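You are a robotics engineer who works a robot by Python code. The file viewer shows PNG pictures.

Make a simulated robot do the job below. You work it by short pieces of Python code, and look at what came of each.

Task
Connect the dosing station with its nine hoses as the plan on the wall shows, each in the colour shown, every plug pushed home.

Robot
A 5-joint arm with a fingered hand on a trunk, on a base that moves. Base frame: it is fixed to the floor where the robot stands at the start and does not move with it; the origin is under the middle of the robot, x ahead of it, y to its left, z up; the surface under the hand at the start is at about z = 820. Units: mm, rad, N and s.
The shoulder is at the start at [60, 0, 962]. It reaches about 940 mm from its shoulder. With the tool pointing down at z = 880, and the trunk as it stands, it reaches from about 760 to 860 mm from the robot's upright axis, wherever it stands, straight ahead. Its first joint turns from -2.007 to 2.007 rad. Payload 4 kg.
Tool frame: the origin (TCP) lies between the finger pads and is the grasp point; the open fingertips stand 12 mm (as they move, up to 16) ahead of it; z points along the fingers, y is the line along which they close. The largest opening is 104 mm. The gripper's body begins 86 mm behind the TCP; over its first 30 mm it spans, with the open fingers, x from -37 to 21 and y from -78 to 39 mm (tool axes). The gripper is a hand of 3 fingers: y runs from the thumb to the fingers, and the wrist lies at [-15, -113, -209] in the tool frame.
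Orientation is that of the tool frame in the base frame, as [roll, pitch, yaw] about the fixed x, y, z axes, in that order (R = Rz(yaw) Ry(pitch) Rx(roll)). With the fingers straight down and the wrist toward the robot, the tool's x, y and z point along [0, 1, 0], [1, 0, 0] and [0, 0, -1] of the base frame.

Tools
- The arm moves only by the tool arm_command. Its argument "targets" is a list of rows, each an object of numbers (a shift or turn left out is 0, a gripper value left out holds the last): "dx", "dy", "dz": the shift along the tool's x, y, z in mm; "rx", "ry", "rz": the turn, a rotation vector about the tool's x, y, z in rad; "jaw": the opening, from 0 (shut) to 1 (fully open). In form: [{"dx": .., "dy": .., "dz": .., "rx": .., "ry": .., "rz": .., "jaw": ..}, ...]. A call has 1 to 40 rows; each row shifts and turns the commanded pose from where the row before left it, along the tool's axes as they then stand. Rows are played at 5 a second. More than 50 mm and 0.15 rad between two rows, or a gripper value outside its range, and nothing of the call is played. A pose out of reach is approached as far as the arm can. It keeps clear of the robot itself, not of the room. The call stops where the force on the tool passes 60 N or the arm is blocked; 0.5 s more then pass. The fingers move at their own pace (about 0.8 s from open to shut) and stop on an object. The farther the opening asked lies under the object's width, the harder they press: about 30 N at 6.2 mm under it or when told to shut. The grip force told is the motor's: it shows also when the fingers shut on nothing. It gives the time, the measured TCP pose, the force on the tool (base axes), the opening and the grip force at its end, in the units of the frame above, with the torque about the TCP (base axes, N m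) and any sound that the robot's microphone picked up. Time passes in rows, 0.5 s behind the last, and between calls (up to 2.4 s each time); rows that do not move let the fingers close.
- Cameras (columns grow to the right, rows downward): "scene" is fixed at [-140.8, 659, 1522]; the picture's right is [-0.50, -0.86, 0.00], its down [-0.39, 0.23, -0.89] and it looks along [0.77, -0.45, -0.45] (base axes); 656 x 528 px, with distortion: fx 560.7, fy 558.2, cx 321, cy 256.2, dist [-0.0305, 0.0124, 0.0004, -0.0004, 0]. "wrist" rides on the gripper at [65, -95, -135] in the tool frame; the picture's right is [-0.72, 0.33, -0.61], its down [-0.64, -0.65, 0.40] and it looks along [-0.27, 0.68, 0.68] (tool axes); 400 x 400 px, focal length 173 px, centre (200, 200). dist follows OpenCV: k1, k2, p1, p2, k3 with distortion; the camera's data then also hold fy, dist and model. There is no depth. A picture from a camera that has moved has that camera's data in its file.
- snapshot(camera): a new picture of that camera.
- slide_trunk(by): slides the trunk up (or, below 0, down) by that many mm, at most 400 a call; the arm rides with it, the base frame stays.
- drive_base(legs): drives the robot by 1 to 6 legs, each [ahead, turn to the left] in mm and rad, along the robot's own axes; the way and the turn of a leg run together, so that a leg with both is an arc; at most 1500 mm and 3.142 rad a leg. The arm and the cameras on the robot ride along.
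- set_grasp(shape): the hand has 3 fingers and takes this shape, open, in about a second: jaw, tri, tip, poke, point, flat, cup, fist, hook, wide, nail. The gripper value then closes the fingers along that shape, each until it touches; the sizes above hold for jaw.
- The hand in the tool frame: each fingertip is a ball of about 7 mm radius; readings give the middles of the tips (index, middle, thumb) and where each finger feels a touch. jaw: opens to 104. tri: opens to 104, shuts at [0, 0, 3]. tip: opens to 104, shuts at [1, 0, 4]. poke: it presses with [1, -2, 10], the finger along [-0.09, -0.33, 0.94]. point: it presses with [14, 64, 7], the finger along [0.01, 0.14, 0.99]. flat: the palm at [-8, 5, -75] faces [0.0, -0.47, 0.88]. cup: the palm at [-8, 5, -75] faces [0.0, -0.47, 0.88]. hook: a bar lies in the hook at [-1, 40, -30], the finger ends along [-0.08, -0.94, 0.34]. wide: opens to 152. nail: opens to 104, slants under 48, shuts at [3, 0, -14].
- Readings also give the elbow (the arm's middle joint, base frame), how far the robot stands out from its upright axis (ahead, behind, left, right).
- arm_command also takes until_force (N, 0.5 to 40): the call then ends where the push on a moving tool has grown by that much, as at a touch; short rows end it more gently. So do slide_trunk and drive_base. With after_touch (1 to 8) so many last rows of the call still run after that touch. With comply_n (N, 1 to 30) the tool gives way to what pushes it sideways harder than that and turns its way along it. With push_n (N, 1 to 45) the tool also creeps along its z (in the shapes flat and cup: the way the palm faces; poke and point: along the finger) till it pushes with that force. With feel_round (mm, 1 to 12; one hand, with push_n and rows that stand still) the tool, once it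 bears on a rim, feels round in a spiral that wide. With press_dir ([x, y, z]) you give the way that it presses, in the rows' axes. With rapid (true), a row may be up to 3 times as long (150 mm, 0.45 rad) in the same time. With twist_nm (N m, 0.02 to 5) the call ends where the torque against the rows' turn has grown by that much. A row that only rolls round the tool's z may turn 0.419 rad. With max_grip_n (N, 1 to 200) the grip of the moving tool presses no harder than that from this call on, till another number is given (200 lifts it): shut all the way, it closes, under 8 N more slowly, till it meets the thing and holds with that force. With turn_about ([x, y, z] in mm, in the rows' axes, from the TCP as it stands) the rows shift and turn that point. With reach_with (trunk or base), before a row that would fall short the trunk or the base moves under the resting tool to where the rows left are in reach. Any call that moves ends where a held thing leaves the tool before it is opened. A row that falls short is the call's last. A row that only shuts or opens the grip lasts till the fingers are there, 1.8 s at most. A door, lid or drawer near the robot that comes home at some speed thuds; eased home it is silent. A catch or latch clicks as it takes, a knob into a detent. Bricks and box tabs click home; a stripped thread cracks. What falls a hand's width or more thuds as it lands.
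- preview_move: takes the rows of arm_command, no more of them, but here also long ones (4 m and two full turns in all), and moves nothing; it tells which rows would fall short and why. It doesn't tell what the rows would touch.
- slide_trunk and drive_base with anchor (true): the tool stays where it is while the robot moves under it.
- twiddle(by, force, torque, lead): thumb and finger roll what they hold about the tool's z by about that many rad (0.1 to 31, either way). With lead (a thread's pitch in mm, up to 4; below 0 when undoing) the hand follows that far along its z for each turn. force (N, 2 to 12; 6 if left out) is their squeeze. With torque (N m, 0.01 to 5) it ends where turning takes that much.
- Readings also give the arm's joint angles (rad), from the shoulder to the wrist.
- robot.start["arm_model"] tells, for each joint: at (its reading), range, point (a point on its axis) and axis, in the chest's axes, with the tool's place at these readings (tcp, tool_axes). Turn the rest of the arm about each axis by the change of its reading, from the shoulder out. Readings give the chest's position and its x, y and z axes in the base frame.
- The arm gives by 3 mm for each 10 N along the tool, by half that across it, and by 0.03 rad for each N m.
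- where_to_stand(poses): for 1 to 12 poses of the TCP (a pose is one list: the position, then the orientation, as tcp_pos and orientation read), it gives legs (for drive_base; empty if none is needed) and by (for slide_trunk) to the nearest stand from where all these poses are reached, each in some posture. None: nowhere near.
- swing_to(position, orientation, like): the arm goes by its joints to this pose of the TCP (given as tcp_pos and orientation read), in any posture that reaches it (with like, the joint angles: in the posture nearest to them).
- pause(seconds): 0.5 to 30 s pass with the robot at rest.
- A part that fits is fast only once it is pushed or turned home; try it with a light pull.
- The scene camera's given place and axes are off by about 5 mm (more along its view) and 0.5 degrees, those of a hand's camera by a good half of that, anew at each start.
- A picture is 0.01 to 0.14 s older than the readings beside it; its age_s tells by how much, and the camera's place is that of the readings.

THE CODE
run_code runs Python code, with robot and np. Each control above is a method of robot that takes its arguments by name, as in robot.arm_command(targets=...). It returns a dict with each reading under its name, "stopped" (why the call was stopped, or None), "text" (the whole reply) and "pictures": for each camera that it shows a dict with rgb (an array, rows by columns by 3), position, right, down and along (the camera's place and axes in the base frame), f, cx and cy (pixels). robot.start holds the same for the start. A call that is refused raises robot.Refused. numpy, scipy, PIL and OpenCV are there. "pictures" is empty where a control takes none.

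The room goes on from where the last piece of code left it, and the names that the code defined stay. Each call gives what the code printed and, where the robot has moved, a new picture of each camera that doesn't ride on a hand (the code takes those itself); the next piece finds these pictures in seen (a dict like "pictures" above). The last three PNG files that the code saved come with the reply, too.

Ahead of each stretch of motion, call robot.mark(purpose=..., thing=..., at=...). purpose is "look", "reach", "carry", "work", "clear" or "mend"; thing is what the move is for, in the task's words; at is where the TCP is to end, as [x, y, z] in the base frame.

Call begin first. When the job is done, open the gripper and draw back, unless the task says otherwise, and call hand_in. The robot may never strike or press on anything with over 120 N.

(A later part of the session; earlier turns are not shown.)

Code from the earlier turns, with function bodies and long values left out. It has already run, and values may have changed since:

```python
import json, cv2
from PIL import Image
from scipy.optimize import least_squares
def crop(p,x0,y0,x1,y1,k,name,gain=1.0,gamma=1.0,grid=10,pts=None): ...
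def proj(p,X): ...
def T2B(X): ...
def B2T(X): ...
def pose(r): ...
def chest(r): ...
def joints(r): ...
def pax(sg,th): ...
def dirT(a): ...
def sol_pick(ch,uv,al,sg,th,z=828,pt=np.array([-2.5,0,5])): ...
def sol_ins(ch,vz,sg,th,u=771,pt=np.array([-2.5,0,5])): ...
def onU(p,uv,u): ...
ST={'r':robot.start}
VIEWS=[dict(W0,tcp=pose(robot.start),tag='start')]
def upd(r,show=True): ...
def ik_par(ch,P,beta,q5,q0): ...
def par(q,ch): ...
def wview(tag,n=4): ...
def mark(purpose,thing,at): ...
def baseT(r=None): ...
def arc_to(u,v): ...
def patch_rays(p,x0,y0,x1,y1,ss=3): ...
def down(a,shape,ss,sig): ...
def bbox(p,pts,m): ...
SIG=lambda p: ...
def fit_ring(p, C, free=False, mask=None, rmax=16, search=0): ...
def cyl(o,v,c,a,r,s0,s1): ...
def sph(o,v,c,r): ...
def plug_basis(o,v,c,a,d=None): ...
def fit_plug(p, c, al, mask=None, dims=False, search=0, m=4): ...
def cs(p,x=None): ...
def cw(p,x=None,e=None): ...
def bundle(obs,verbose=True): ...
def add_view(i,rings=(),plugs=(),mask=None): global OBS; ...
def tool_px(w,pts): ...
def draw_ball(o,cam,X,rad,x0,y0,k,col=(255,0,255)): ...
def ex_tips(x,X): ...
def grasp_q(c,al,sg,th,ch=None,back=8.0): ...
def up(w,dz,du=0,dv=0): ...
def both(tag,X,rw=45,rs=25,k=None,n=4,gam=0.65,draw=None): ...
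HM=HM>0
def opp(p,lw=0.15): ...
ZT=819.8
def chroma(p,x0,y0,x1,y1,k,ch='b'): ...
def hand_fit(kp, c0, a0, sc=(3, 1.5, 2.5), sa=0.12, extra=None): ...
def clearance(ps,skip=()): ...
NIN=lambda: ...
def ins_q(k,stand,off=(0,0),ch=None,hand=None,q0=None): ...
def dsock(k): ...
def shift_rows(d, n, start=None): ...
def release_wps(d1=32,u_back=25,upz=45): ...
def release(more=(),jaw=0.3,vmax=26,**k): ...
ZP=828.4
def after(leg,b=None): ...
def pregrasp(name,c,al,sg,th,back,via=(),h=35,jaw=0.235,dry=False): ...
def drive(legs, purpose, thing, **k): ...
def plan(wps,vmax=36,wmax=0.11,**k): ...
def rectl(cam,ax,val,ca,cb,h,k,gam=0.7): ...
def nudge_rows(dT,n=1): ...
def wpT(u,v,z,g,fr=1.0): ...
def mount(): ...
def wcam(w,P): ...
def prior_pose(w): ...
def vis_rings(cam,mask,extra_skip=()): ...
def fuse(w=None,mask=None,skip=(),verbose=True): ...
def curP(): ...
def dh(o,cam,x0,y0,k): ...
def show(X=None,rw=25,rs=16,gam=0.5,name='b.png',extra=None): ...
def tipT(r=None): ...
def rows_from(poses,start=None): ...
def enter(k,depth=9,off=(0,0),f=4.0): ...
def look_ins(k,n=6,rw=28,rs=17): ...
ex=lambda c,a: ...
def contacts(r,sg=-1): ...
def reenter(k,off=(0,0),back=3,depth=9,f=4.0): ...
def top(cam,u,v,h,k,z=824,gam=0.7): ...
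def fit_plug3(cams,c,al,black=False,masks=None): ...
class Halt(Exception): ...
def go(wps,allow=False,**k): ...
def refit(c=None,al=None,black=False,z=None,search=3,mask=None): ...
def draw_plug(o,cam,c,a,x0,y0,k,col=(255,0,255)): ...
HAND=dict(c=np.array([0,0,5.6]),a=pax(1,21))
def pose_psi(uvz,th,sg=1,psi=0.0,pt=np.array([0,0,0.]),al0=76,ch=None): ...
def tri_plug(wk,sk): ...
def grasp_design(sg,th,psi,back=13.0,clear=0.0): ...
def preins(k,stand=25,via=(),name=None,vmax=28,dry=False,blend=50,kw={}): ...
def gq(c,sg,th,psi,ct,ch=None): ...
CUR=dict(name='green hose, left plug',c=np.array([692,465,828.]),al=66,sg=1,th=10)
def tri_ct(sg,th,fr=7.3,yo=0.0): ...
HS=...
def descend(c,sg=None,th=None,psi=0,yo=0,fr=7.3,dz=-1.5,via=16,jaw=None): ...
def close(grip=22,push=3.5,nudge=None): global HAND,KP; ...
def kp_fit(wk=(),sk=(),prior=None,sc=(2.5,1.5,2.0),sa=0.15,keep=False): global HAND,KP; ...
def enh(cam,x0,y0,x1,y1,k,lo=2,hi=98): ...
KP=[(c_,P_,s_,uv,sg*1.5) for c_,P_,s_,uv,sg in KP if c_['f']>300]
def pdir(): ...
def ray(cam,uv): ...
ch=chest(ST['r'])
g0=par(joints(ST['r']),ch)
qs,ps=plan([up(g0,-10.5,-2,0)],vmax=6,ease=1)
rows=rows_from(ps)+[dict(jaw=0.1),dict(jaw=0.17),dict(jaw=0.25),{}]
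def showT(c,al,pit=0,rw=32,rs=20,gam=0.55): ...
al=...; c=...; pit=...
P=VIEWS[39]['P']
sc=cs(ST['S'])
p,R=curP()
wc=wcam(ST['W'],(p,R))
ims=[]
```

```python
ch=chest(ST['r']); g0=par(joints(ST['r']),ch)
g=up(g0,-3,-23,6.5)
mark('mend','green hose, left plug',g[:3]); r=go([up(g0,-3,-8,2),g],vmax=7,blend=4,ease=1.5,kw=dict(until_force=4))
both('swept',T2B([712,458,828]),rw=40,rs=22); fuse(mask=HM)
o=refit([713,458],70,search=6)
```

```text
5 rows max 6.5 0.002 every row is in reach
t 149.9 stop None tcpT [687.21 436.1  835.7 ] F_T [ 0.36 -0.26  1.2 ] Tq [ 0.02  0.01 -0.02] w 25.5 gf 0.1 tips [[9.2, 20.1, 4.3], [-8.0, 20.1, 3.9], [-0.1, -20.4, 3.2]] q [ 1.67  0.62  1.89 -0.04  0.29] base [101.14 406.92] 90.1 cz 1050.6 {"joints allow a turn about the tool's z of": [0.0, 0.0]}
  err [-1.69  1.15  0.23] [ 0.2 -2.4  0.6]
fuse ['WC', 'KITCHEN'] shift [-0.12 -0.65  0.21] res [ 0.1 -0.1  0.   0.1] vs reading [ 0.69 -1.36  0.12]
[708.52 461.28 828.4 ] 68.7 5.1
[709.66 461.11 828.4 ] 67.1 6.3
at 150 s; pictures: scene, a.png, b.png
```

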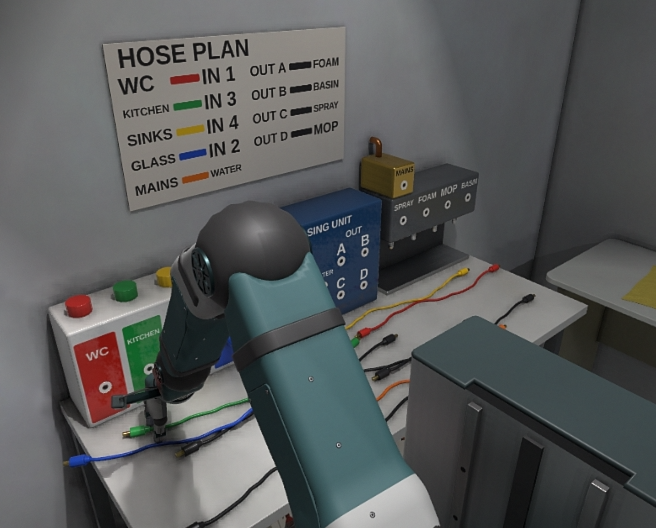

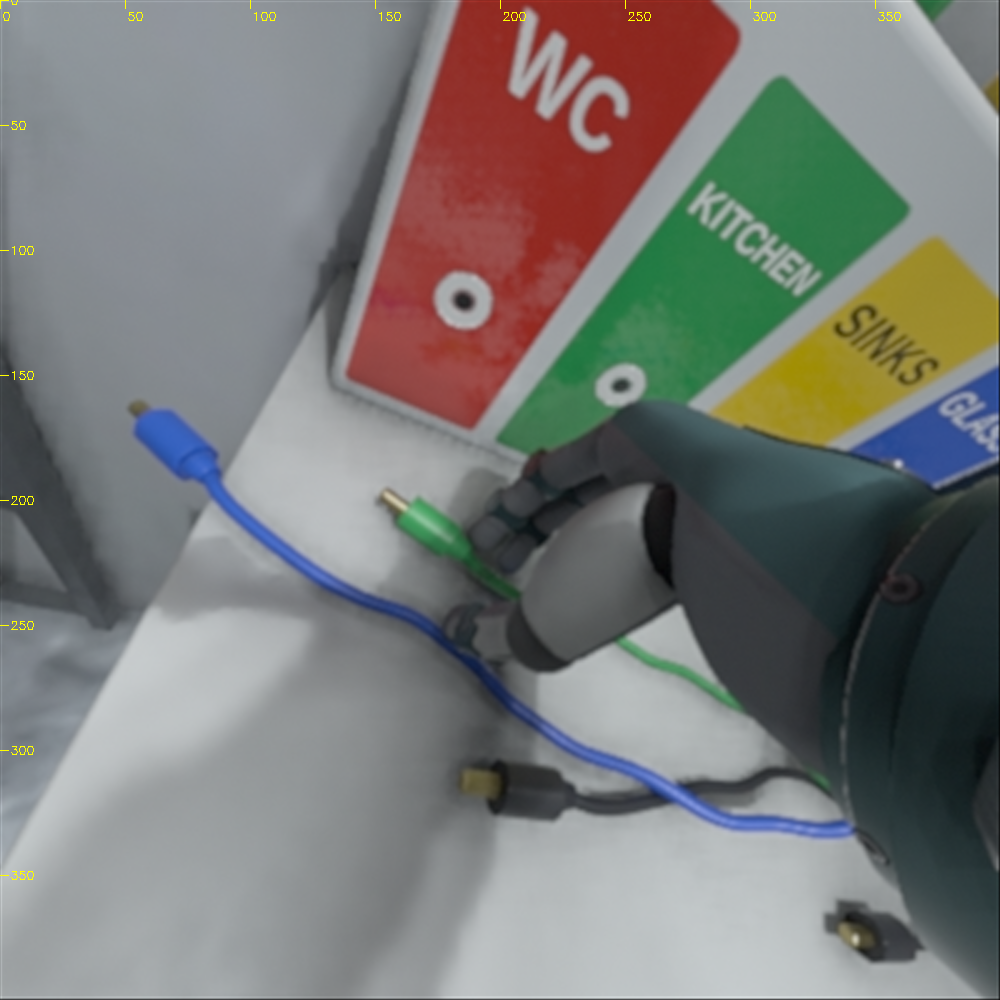

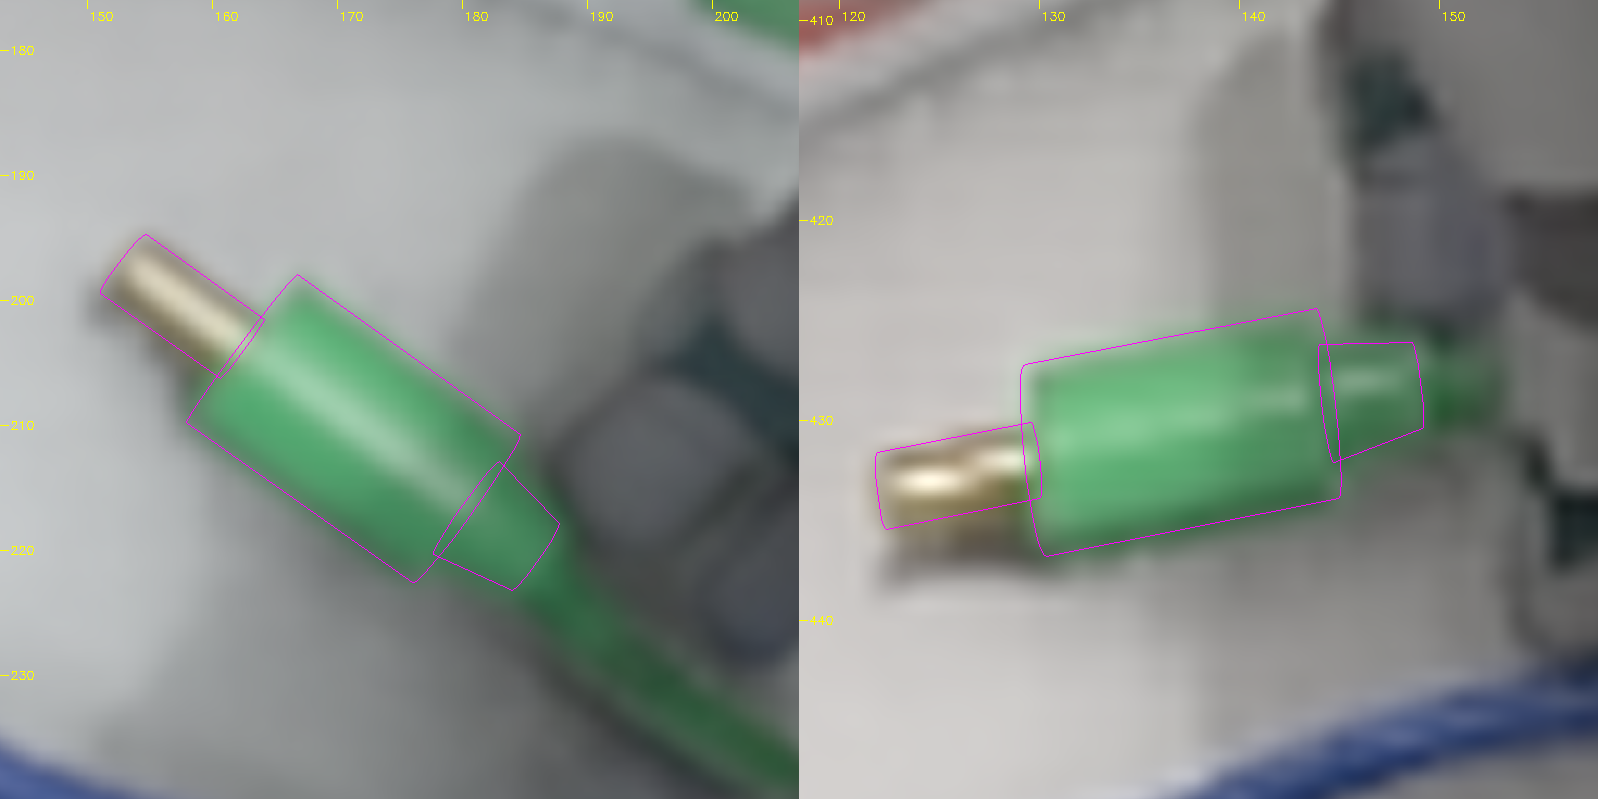

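```python
ch=chest(ST['r']); g0=par(joints(ST['r']),ch)
CUR.update(c=np.array([709.3,461.1,ZT+8]),sg=1,th=10); ct=tri_ct(1,10,6.5)
q,e,al=gq(CUR['c']+[0,0,0.3],1,10,0,ct,ch); g=par(q,ch); print(al,B2T(g[:3])); CUR.update(ct=ct,g=g)
mark('reach',CUR['name'],g[:3]); r=go([up(g0,0,12.5,-3),g],vmax=8,blend=3,ease=1.5,kw=dict(until_force=3))
both('at green L',T2B(CUR['c']),rw=40,rs=22); p,R=fuse(mask=HM)
o=refit(CUR['c'],69); print('plug in tool',R.T@(T2B(o[0][0])-p),'want',ct)
```

```text
73.54227627266033 [709.02 457.67 834.07]
7 rows max 6.6 0.011 every row is in reach
t 152.1 stop None tcpT [710.1  456.54 833.  ] F_T [-1.19 -1.13  3.1 ] Tq [-0.02 -0.03  0.  ] w 25.6 gf 0.0 tips [[9.2, 20.1, 4.3], [-8.0, 20.7, 3.6], [-0.1, -20.4, 3.2]] q [1.64 0.67 1.8  0.   0.28] base [101.14 406.92] 90.1 cz 1049.7 {'touch': [None, [-12.9, 18.4, 12.2], None], "joints allow a turn about the tool's z of": [0.0, 0.0]}
  err [ 1.09 -1.13 -1.07] [ 2.2 -1.3 -1.2]
fuse ['WC'] shift [ 0.08 -0.11  0.19] res [ 0. -0.] vs reading [-0.24  0.24  0.57]
[710.03 461.35 828.4 ] 69.9 2.3
[710.71 461.56 828.4 ] 67.7 5.3
plug in tool [ 3.46 -1.13  5.87] want [ 2.28 -0.7   6.47]
at 152 s; pictures: scene, a.png, b.png
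```

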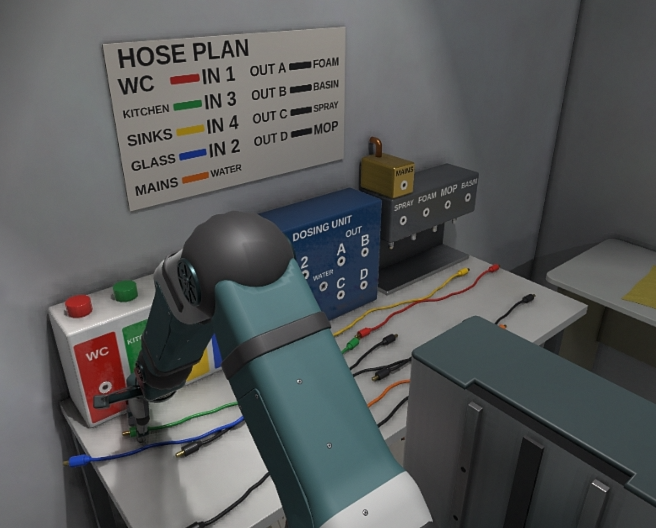

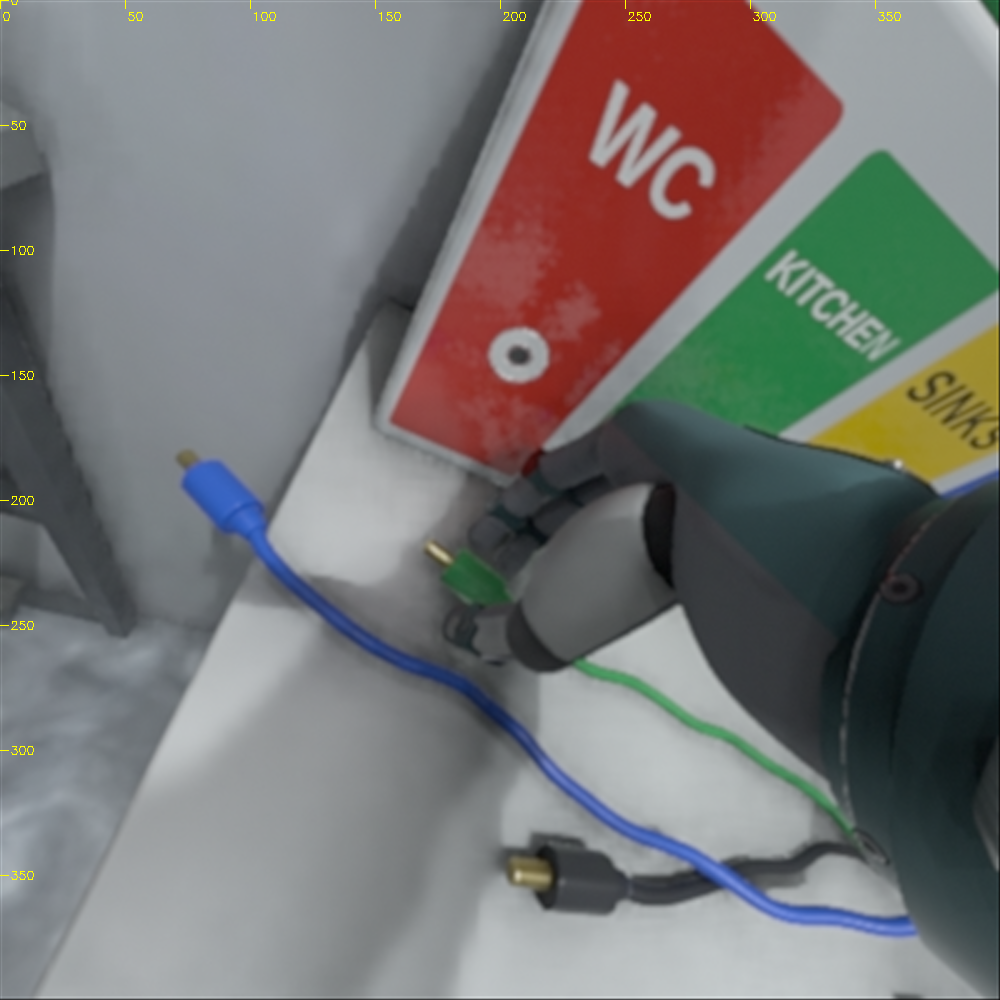

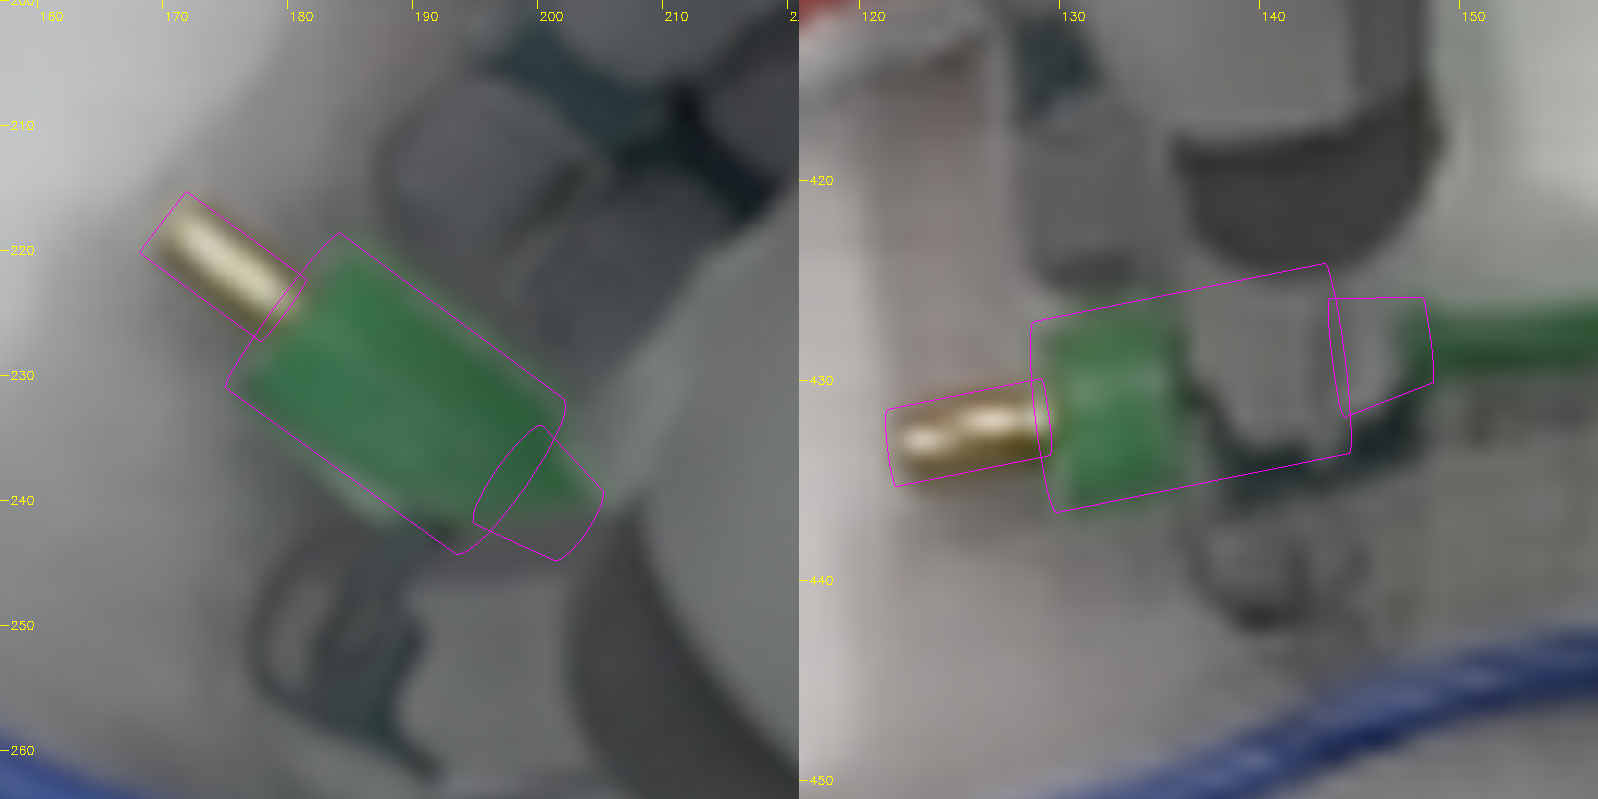

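```python
def close(nudge=None,grip=200):
    global HAND,KP
    rows=(nudge_rows(nudge) if nudge is not None else [])+[dict(jaw=0.0),{}]
    r=upd(robot.arm_command(targets=rows,max_grip_n=grip))
    p,R=pose(r); print('tips T',B2T(p+np.array(r['fingertips'])@R.T).ravel())
    HAND=dict(c=CUR['ct'].copy(),a=pax(CUR['sg'],CUR['th'])); KP=[]; return r
r=close(nudge=[0.2,1.0,1.2])
both('closed green L',T2B(CUR['c']),n=6); fuse(); show()
```

```text
t 153.6 stop None tcpT [710.34 458.73 835.1 ] F_T [ 0.33 -0.46  0.3 ] Tq [ 0.03 -0.   -0.05] w 9.8 gf 30.2 tips [[7.7, 11.5, 4.2], [-5.8, 11.6, 3.0], [0.5, -12.8, 1.8]] q [1.63 0.67 1.8  0.   0.29] base [101.14 406.92] 90.1 cz 1049.7 {'mean force': [0.22, 0.08, 0.9], 'touch': [[7.5, 7.0, 5.7], [-5.8, 6.7, 4.0], [0.6, -8.7, 3.5]], "joints allow a turn about the tool's z of": [0.0, 0.0]}
tips T [723.71 463.47 832.29 720.   450.49 831.1  698.28 463.12 833.45]
fuse ['WC'] shift [-0.39 -0.27 -0.57] res [-0.   0.1] vs reading [-0.54 -0.29 -0.65]
at 154 s; pictures: scene, a.png, b.png
```

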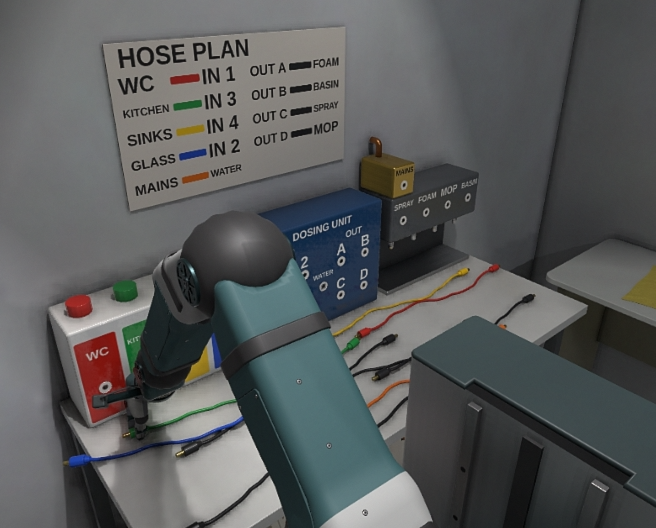

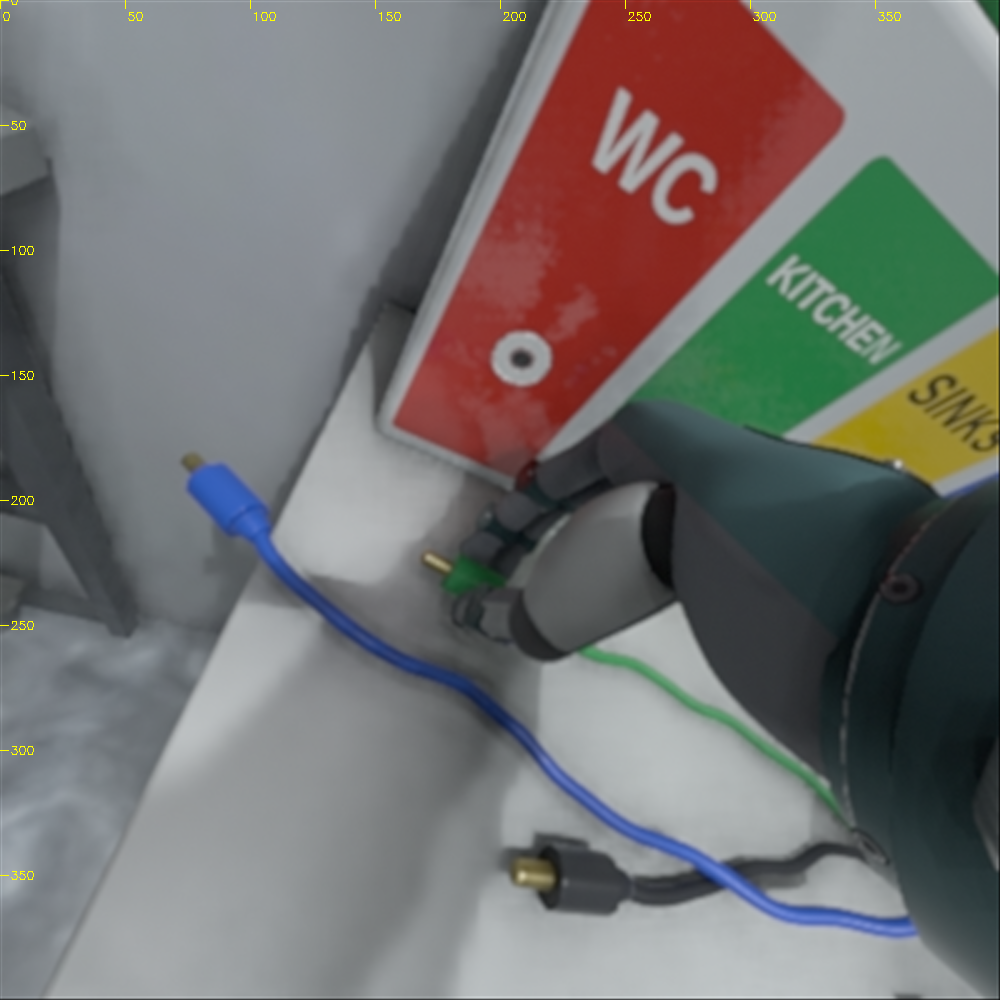

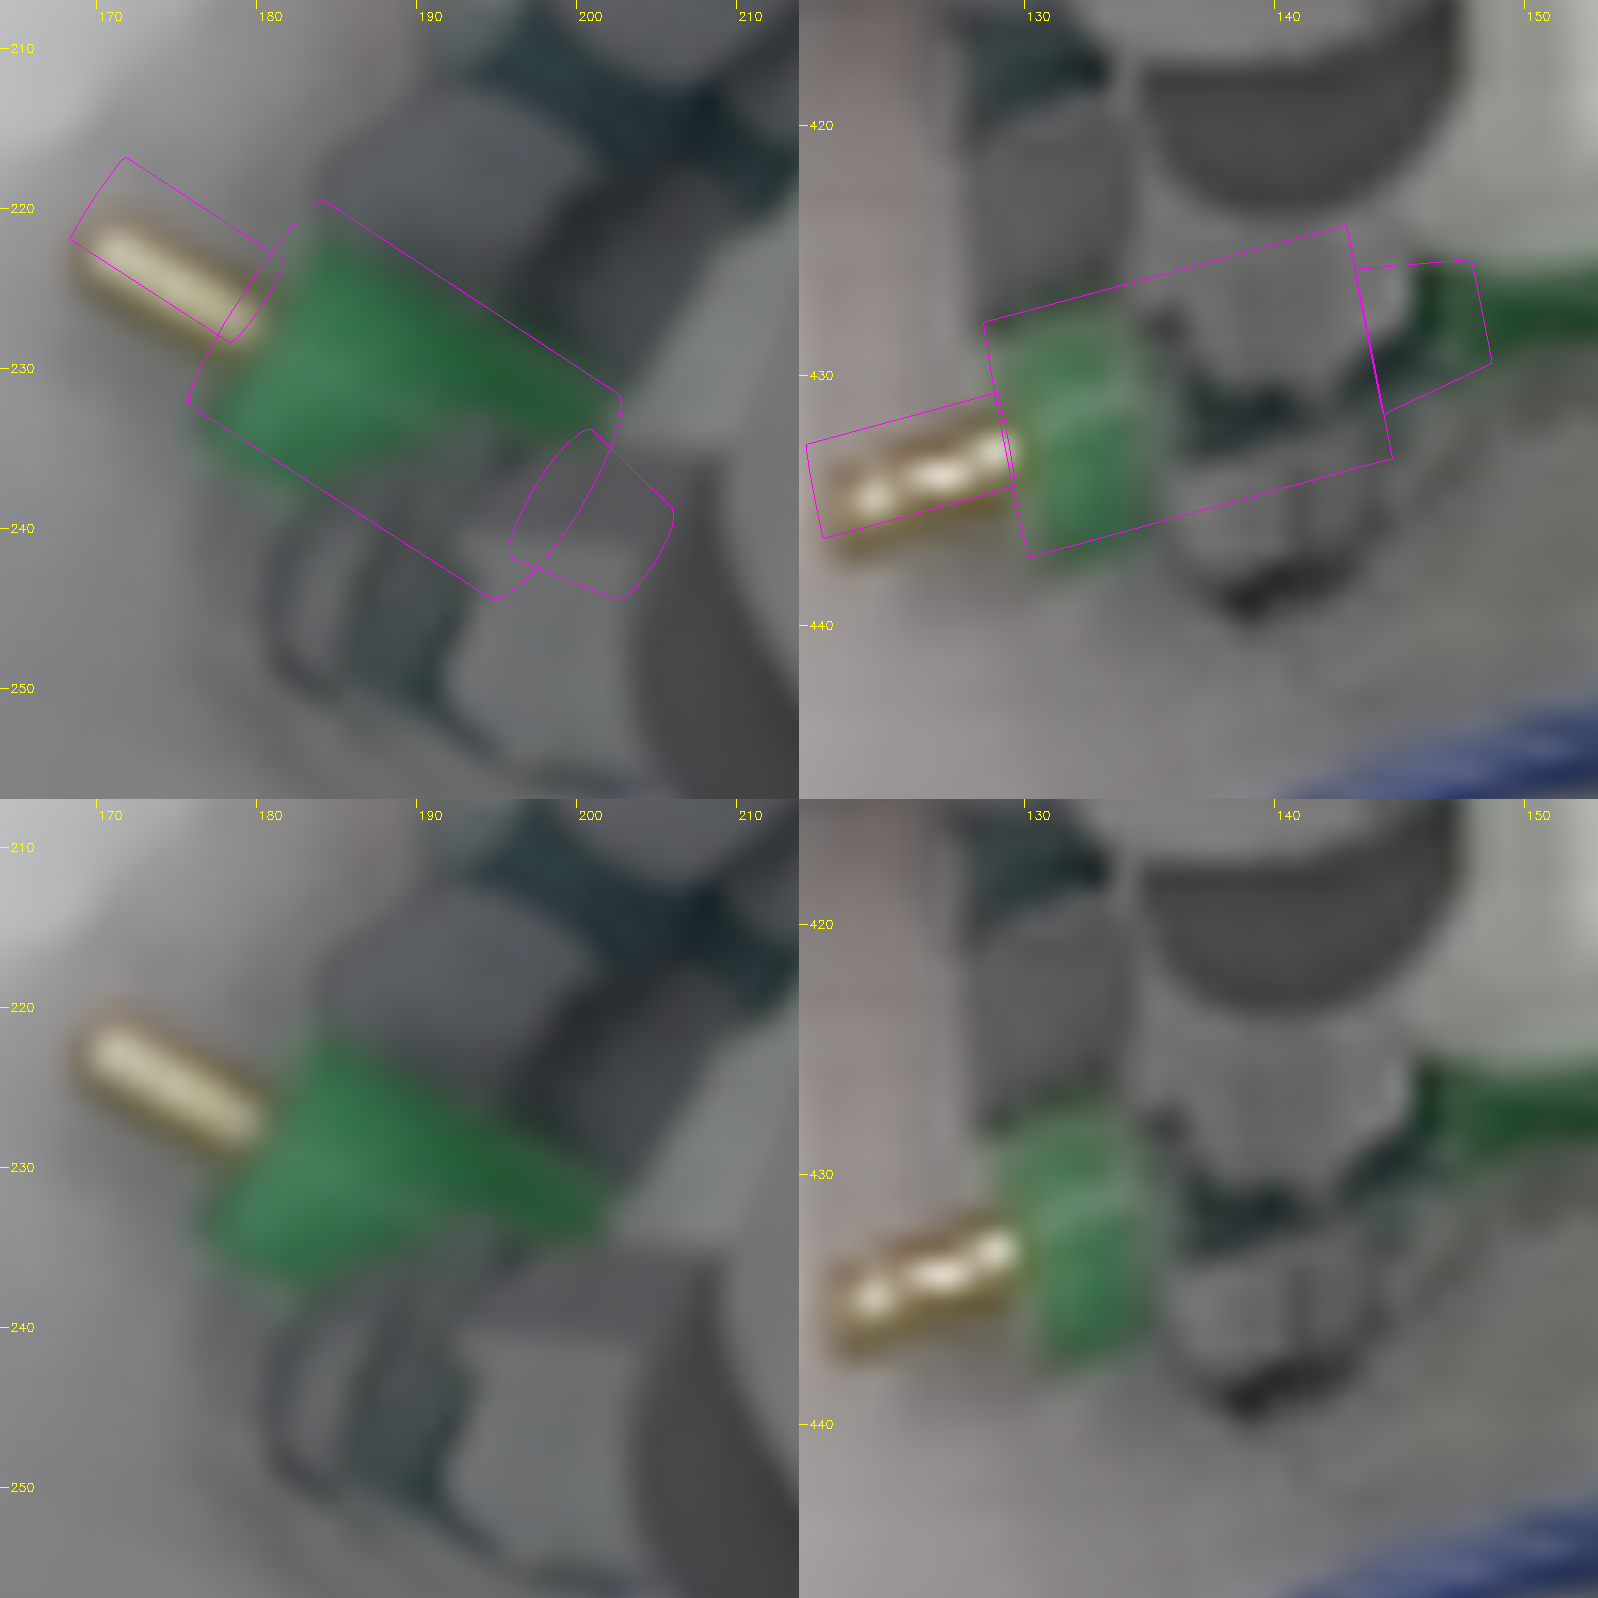

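```python
kp_fit(wk=[(24.3,(169.3,222.2),0.4),(12,(180.5,228.2),0.5)],sk=[(24.3,(122.3,435.7),0.3),(12,(129.8,433.3),0.5)])
ch=chest(ST['r']); g0=par(joints(ST['r']),ch); gI=par(ins_q('KITCHEN',14),ch)
mark('carry','green hose, left plug to KITCHEN',gI[:3])
r=go([up(g0,20,-3)],vmax=9,ease=2)
p,R=pose(r); both('lift',p+R@HAND['c'],n=6); fuse(); show()
```

```text
c [ 1.58 -1.28  6.45] a [ 0.98 -0.12  0.16] theta 9.1 yaw -6.8 tip [27.06 -4.38 10.58] res [ 0.6  0.2 -1.3 -1.1  0.6  0.1  0.2 -0.2  0.5] sd [0.32 0.64 1.18 0.05 0.07]
tips in plug axes (s,y,out): [[4.1, 13.4, -3.2], [-9.3, 11.9, -2.2], [-0.4, -11.7, -4.4]]
5 rows max 6.3 0.002 every row is in reach
t 155.3 stop None tcpT [708.43 460.74 855.5 ] F_T [0.4  0.65 0.2 ] Tq [ 0.03 -0.04  0.02] w 7.2 gf 30.3 tips [[8.3, 12.0, 3.8], [-10.9, 9.1, 2.8], [0.8, -13.2, 3.1]] q [1.63 0.62 1.81 0.04 0.29] base [101.14 406.92] 90.1 cz 1049.7 {'touch': [[9.0, 6.4, 6.2], [-10.2, 5.7, 3.3], [0.0, -10.4, 3.6]], "joints allow a turn about the tool's z of": [0.0, 0.0]}
  err [1.03 1.26 0.25] [1.3 3.7 1.2]
fuse ['WC'] shift [-0.16 -0.65  0.02] res [0.1 0.1] vs reading [-0.57 -1.46  0.05]
at 155 s; pictures: scene, a.png, b.png
```

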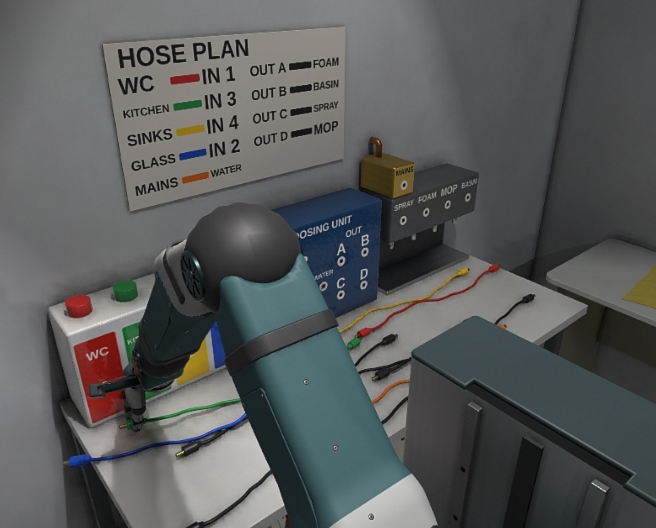

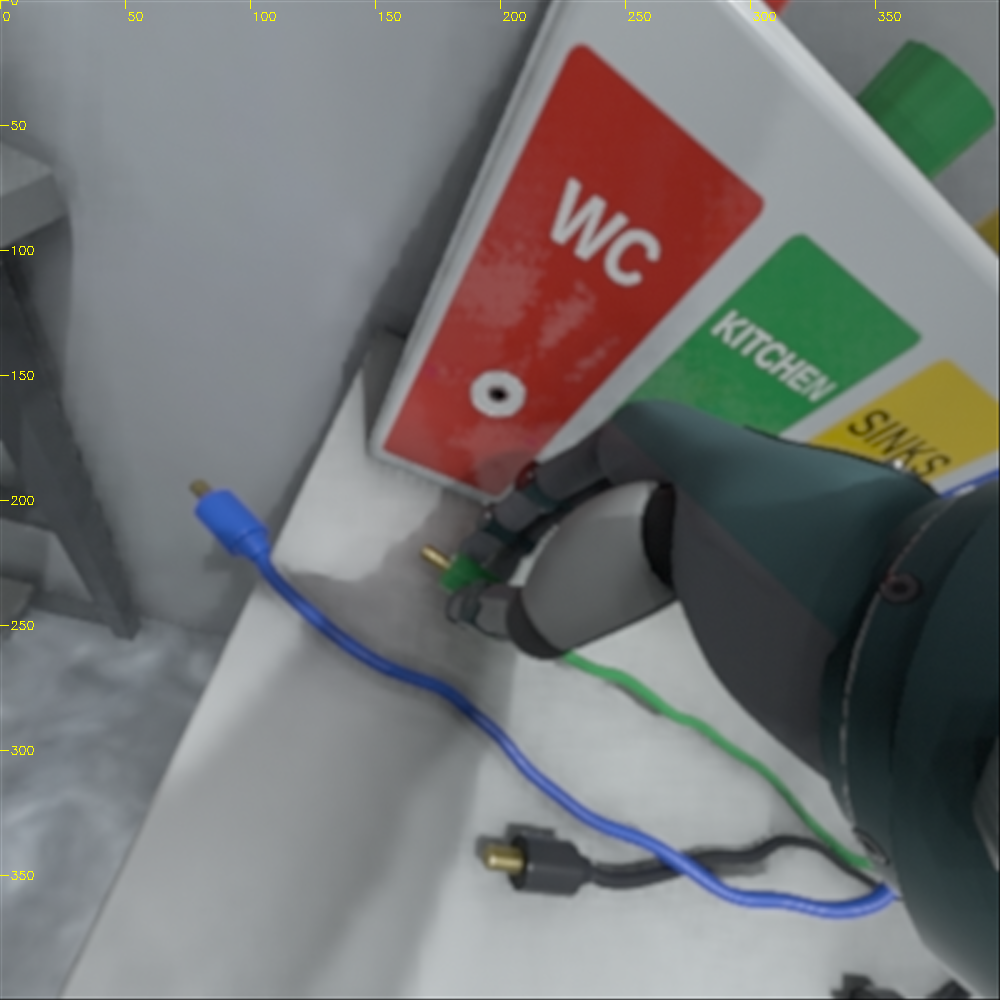

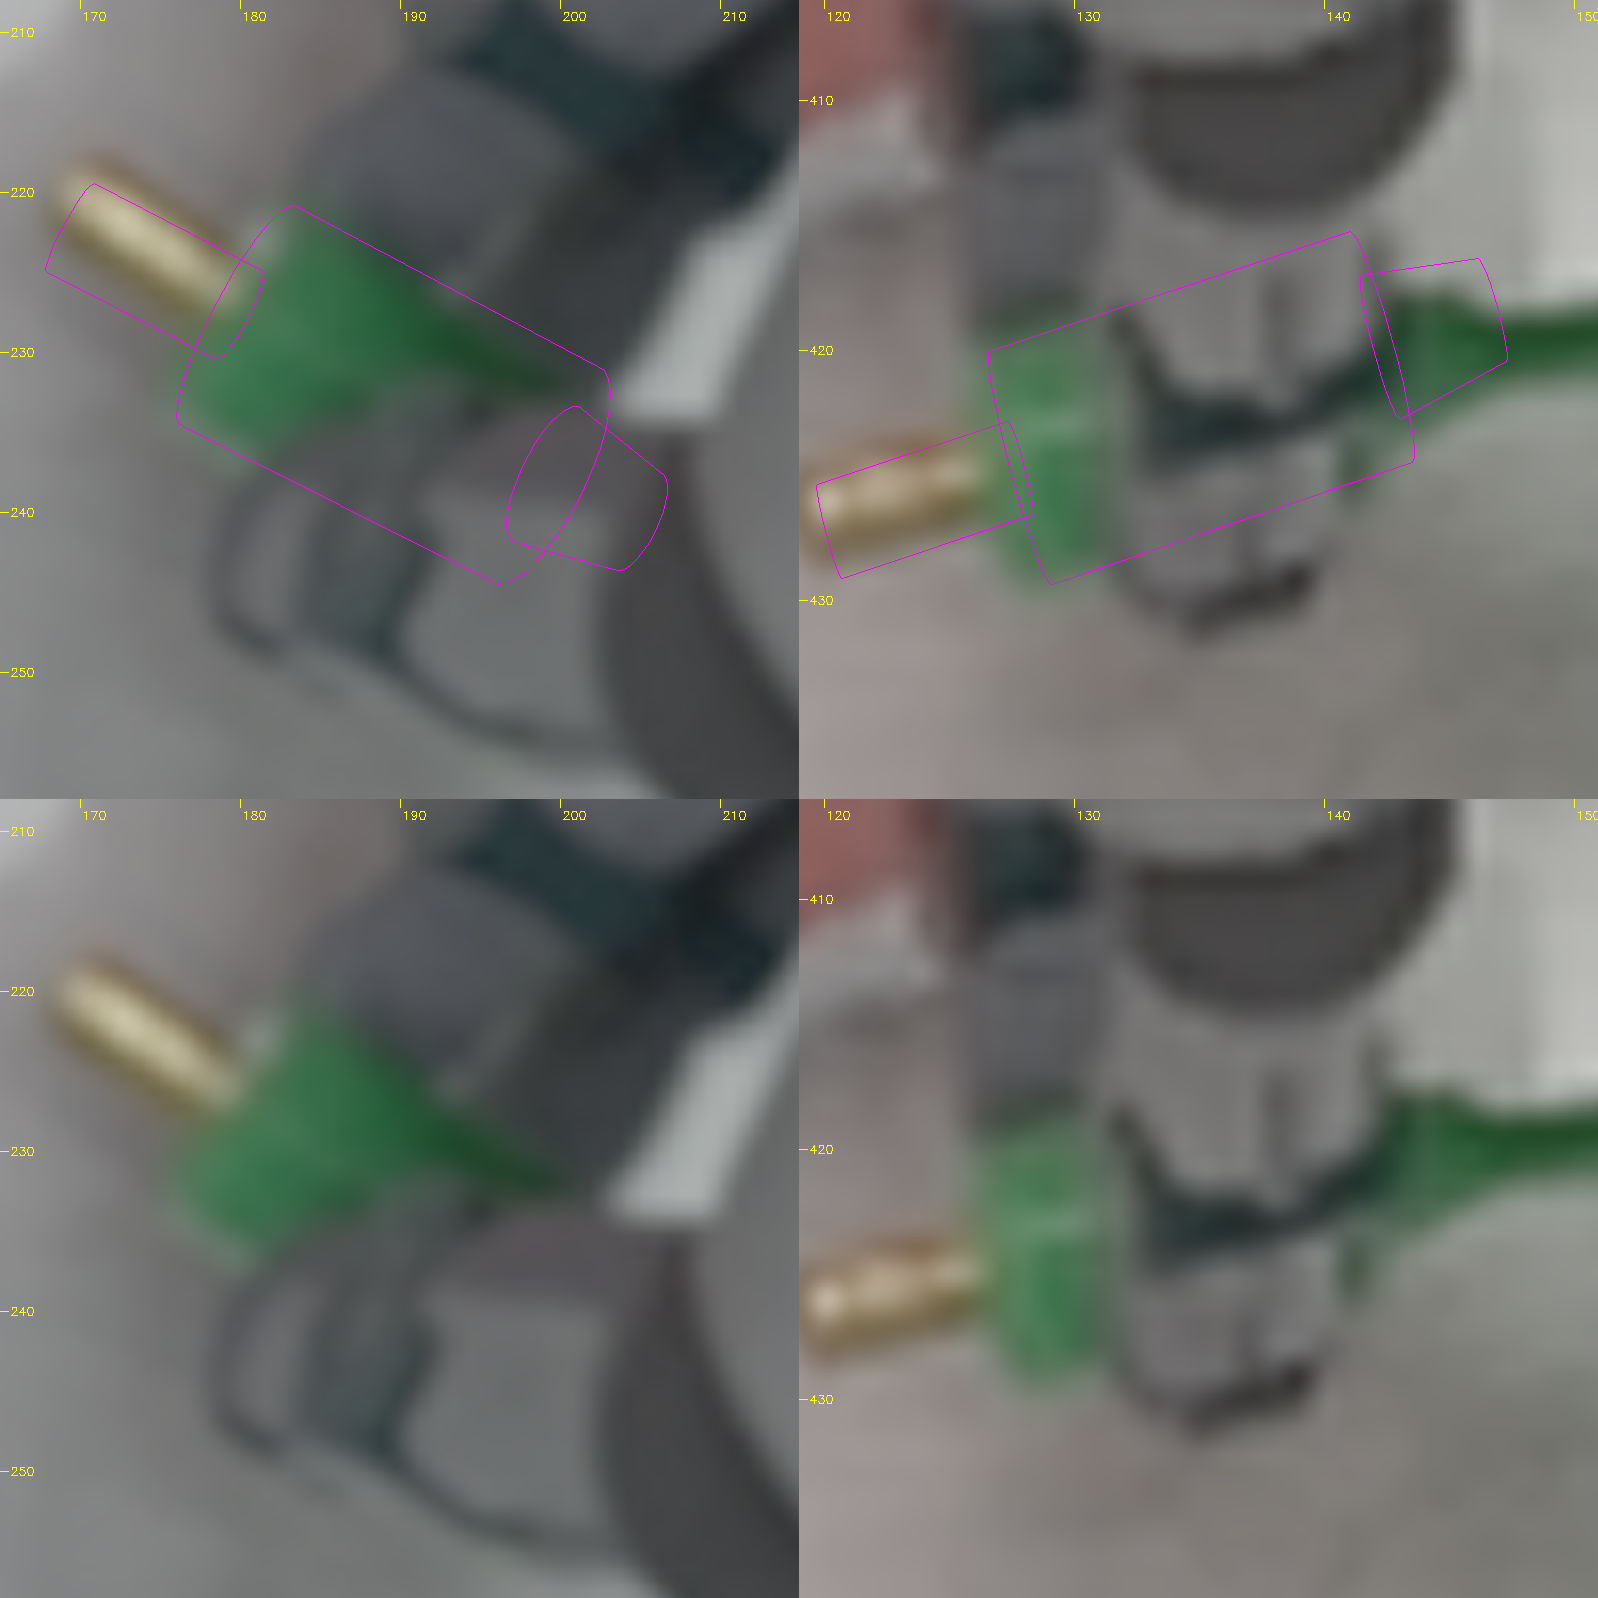

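```python
def strip(ws,box=(160,205,220,255),k=8,gam=0.55):
    ims=[]
    for w in ws:
        sc_=np.percentile(w['rgb'][box[1]:box[3],box[0]:box[2]],98)
        o=crop(dict(rgb=w['rgb']*200/sc_),*box,k,None,gamma=gam,grid=10); cv2.putText(o,'t=%s'%w['read']['t'],(150,o.shape[0]-8),0,0.7,(255,255,0),2); ims.append(o)
    Image.fromarray(np.hstack(ims)).save('c.png')
ws=[ST['W']]
for i in range(2):
    r=upd(robot.pause(seconds=1.0)); ws.append(wview('pause',6))
strip(ws)
```

```text
t 156.5 stop None tcpT [708.43 460.74 855.4 ] F_T [ 0.3  -0.65 -0.8 ] Tq [-0.01 -0.01  0.  ] w 6.5 gf 29.9 tips [[8.3, 12.0, 3.8], [-4.4, 10.1, 1.9], [2.1, -14.0, 3.0]] q [1.63 0.62 1.81 0.04 0.29] base [101.14 406.92] 90.1 cz 1049.7 {'mean force': [0.23, -0.04, 0.03], 'touch': [[8.7, 7.3, 6.0], [-4.7, 6.1, 2.5], [2.1, -9.5, 4.1]]}
t 157.5 stop None tcpT [708.43 460.74 855.4 ] F_T [ 0.59  0.52 -0.5 ] Tq [0.05 0.04 0.02] w 6.8 gf 30.5 tips [[8.3, 12.0, 3.8], [-4.4, 10.1, 1.9], [2.1, -14.0, 3.0]] q [1.63 0.62 1.81 0.04 0.29] base [101.14 406.92] 90.1 cz 1049.7 {'mean force': [-0.28, -0.09, -0.18], 'touch': [[9.4, 6.8, 5.3], [-5.0, 6.0, 2.7], [1.5, -10.2, 3.7]]}
at 157 s; pictures: scene, c.png
```

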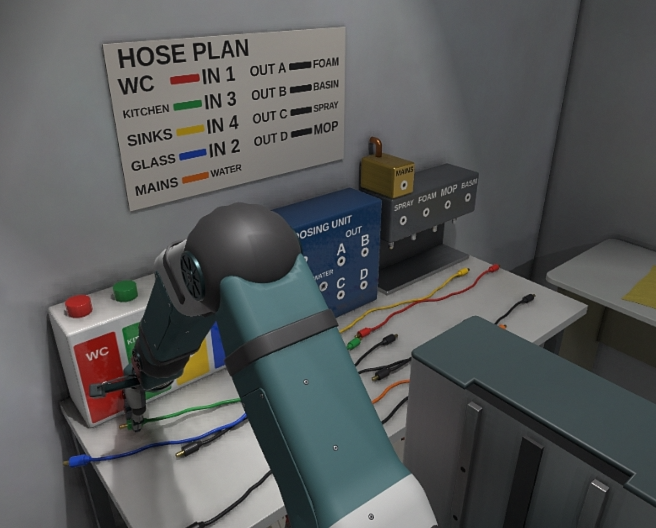

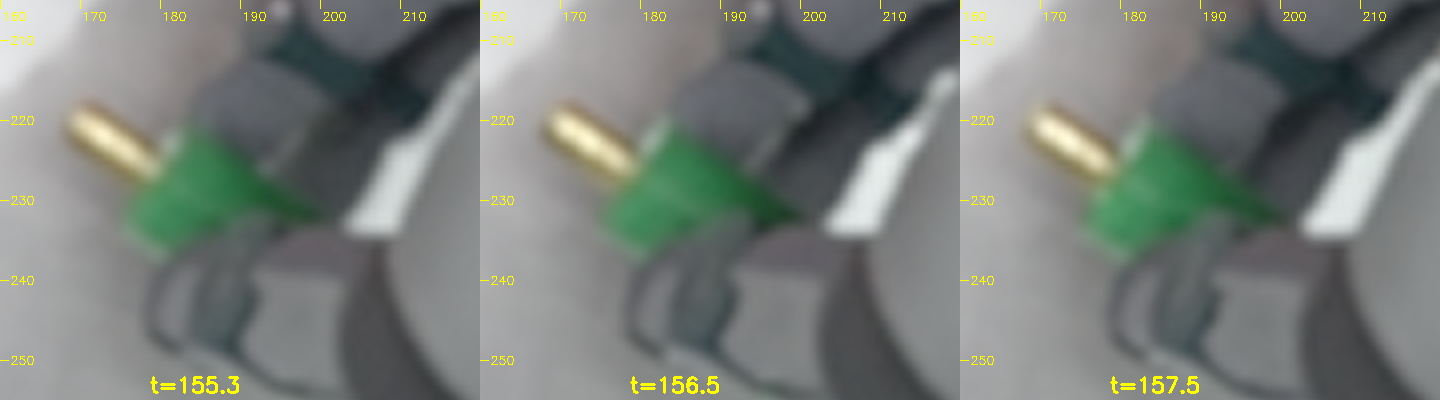

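```python
kp_fit(wk=[(24.3,(168.8,219.7),0.35),(12,(180,226.3),0.45)],sk=[(24.3,(119.3,426.4),0.3),(12,(126.8,424.9),0.4),(-19.5,(146.3,420.2),0.5)])
show()
via=[lambda g:wpT(708,425,893,g,0.7)]
_=preins('KITCHEN',14,via=via,blend=25,dry=True)
```

```text
c [ 2.06 -1.2   7.49] a [0.99 0.   0.15] theta 8.9 yaw 0.1 tip [27.75 -1.14 11.5 ] res [ 3.2  0.9 -1.   0.4 -1.8  1.3 -1.  -0.  -1.2 -0.2 -0.1] sd [0.25 0.65 0.77 0.05 0.06]
tips in plug axes (s,y,out): [[5.6, 13.2, -4.6], [-7.2, 11.3, -4.5], [-0.7, -12.8, -4.4]]
[1.75 0.76 1.31 0.94 1.49] [726.45 397.22 900.67]
15 clear {'can': (15.4, 4)} home {'can': (-1.2, 0), 'cap1': (24.2, 16)}
at 157 s; pictures: b.png
```

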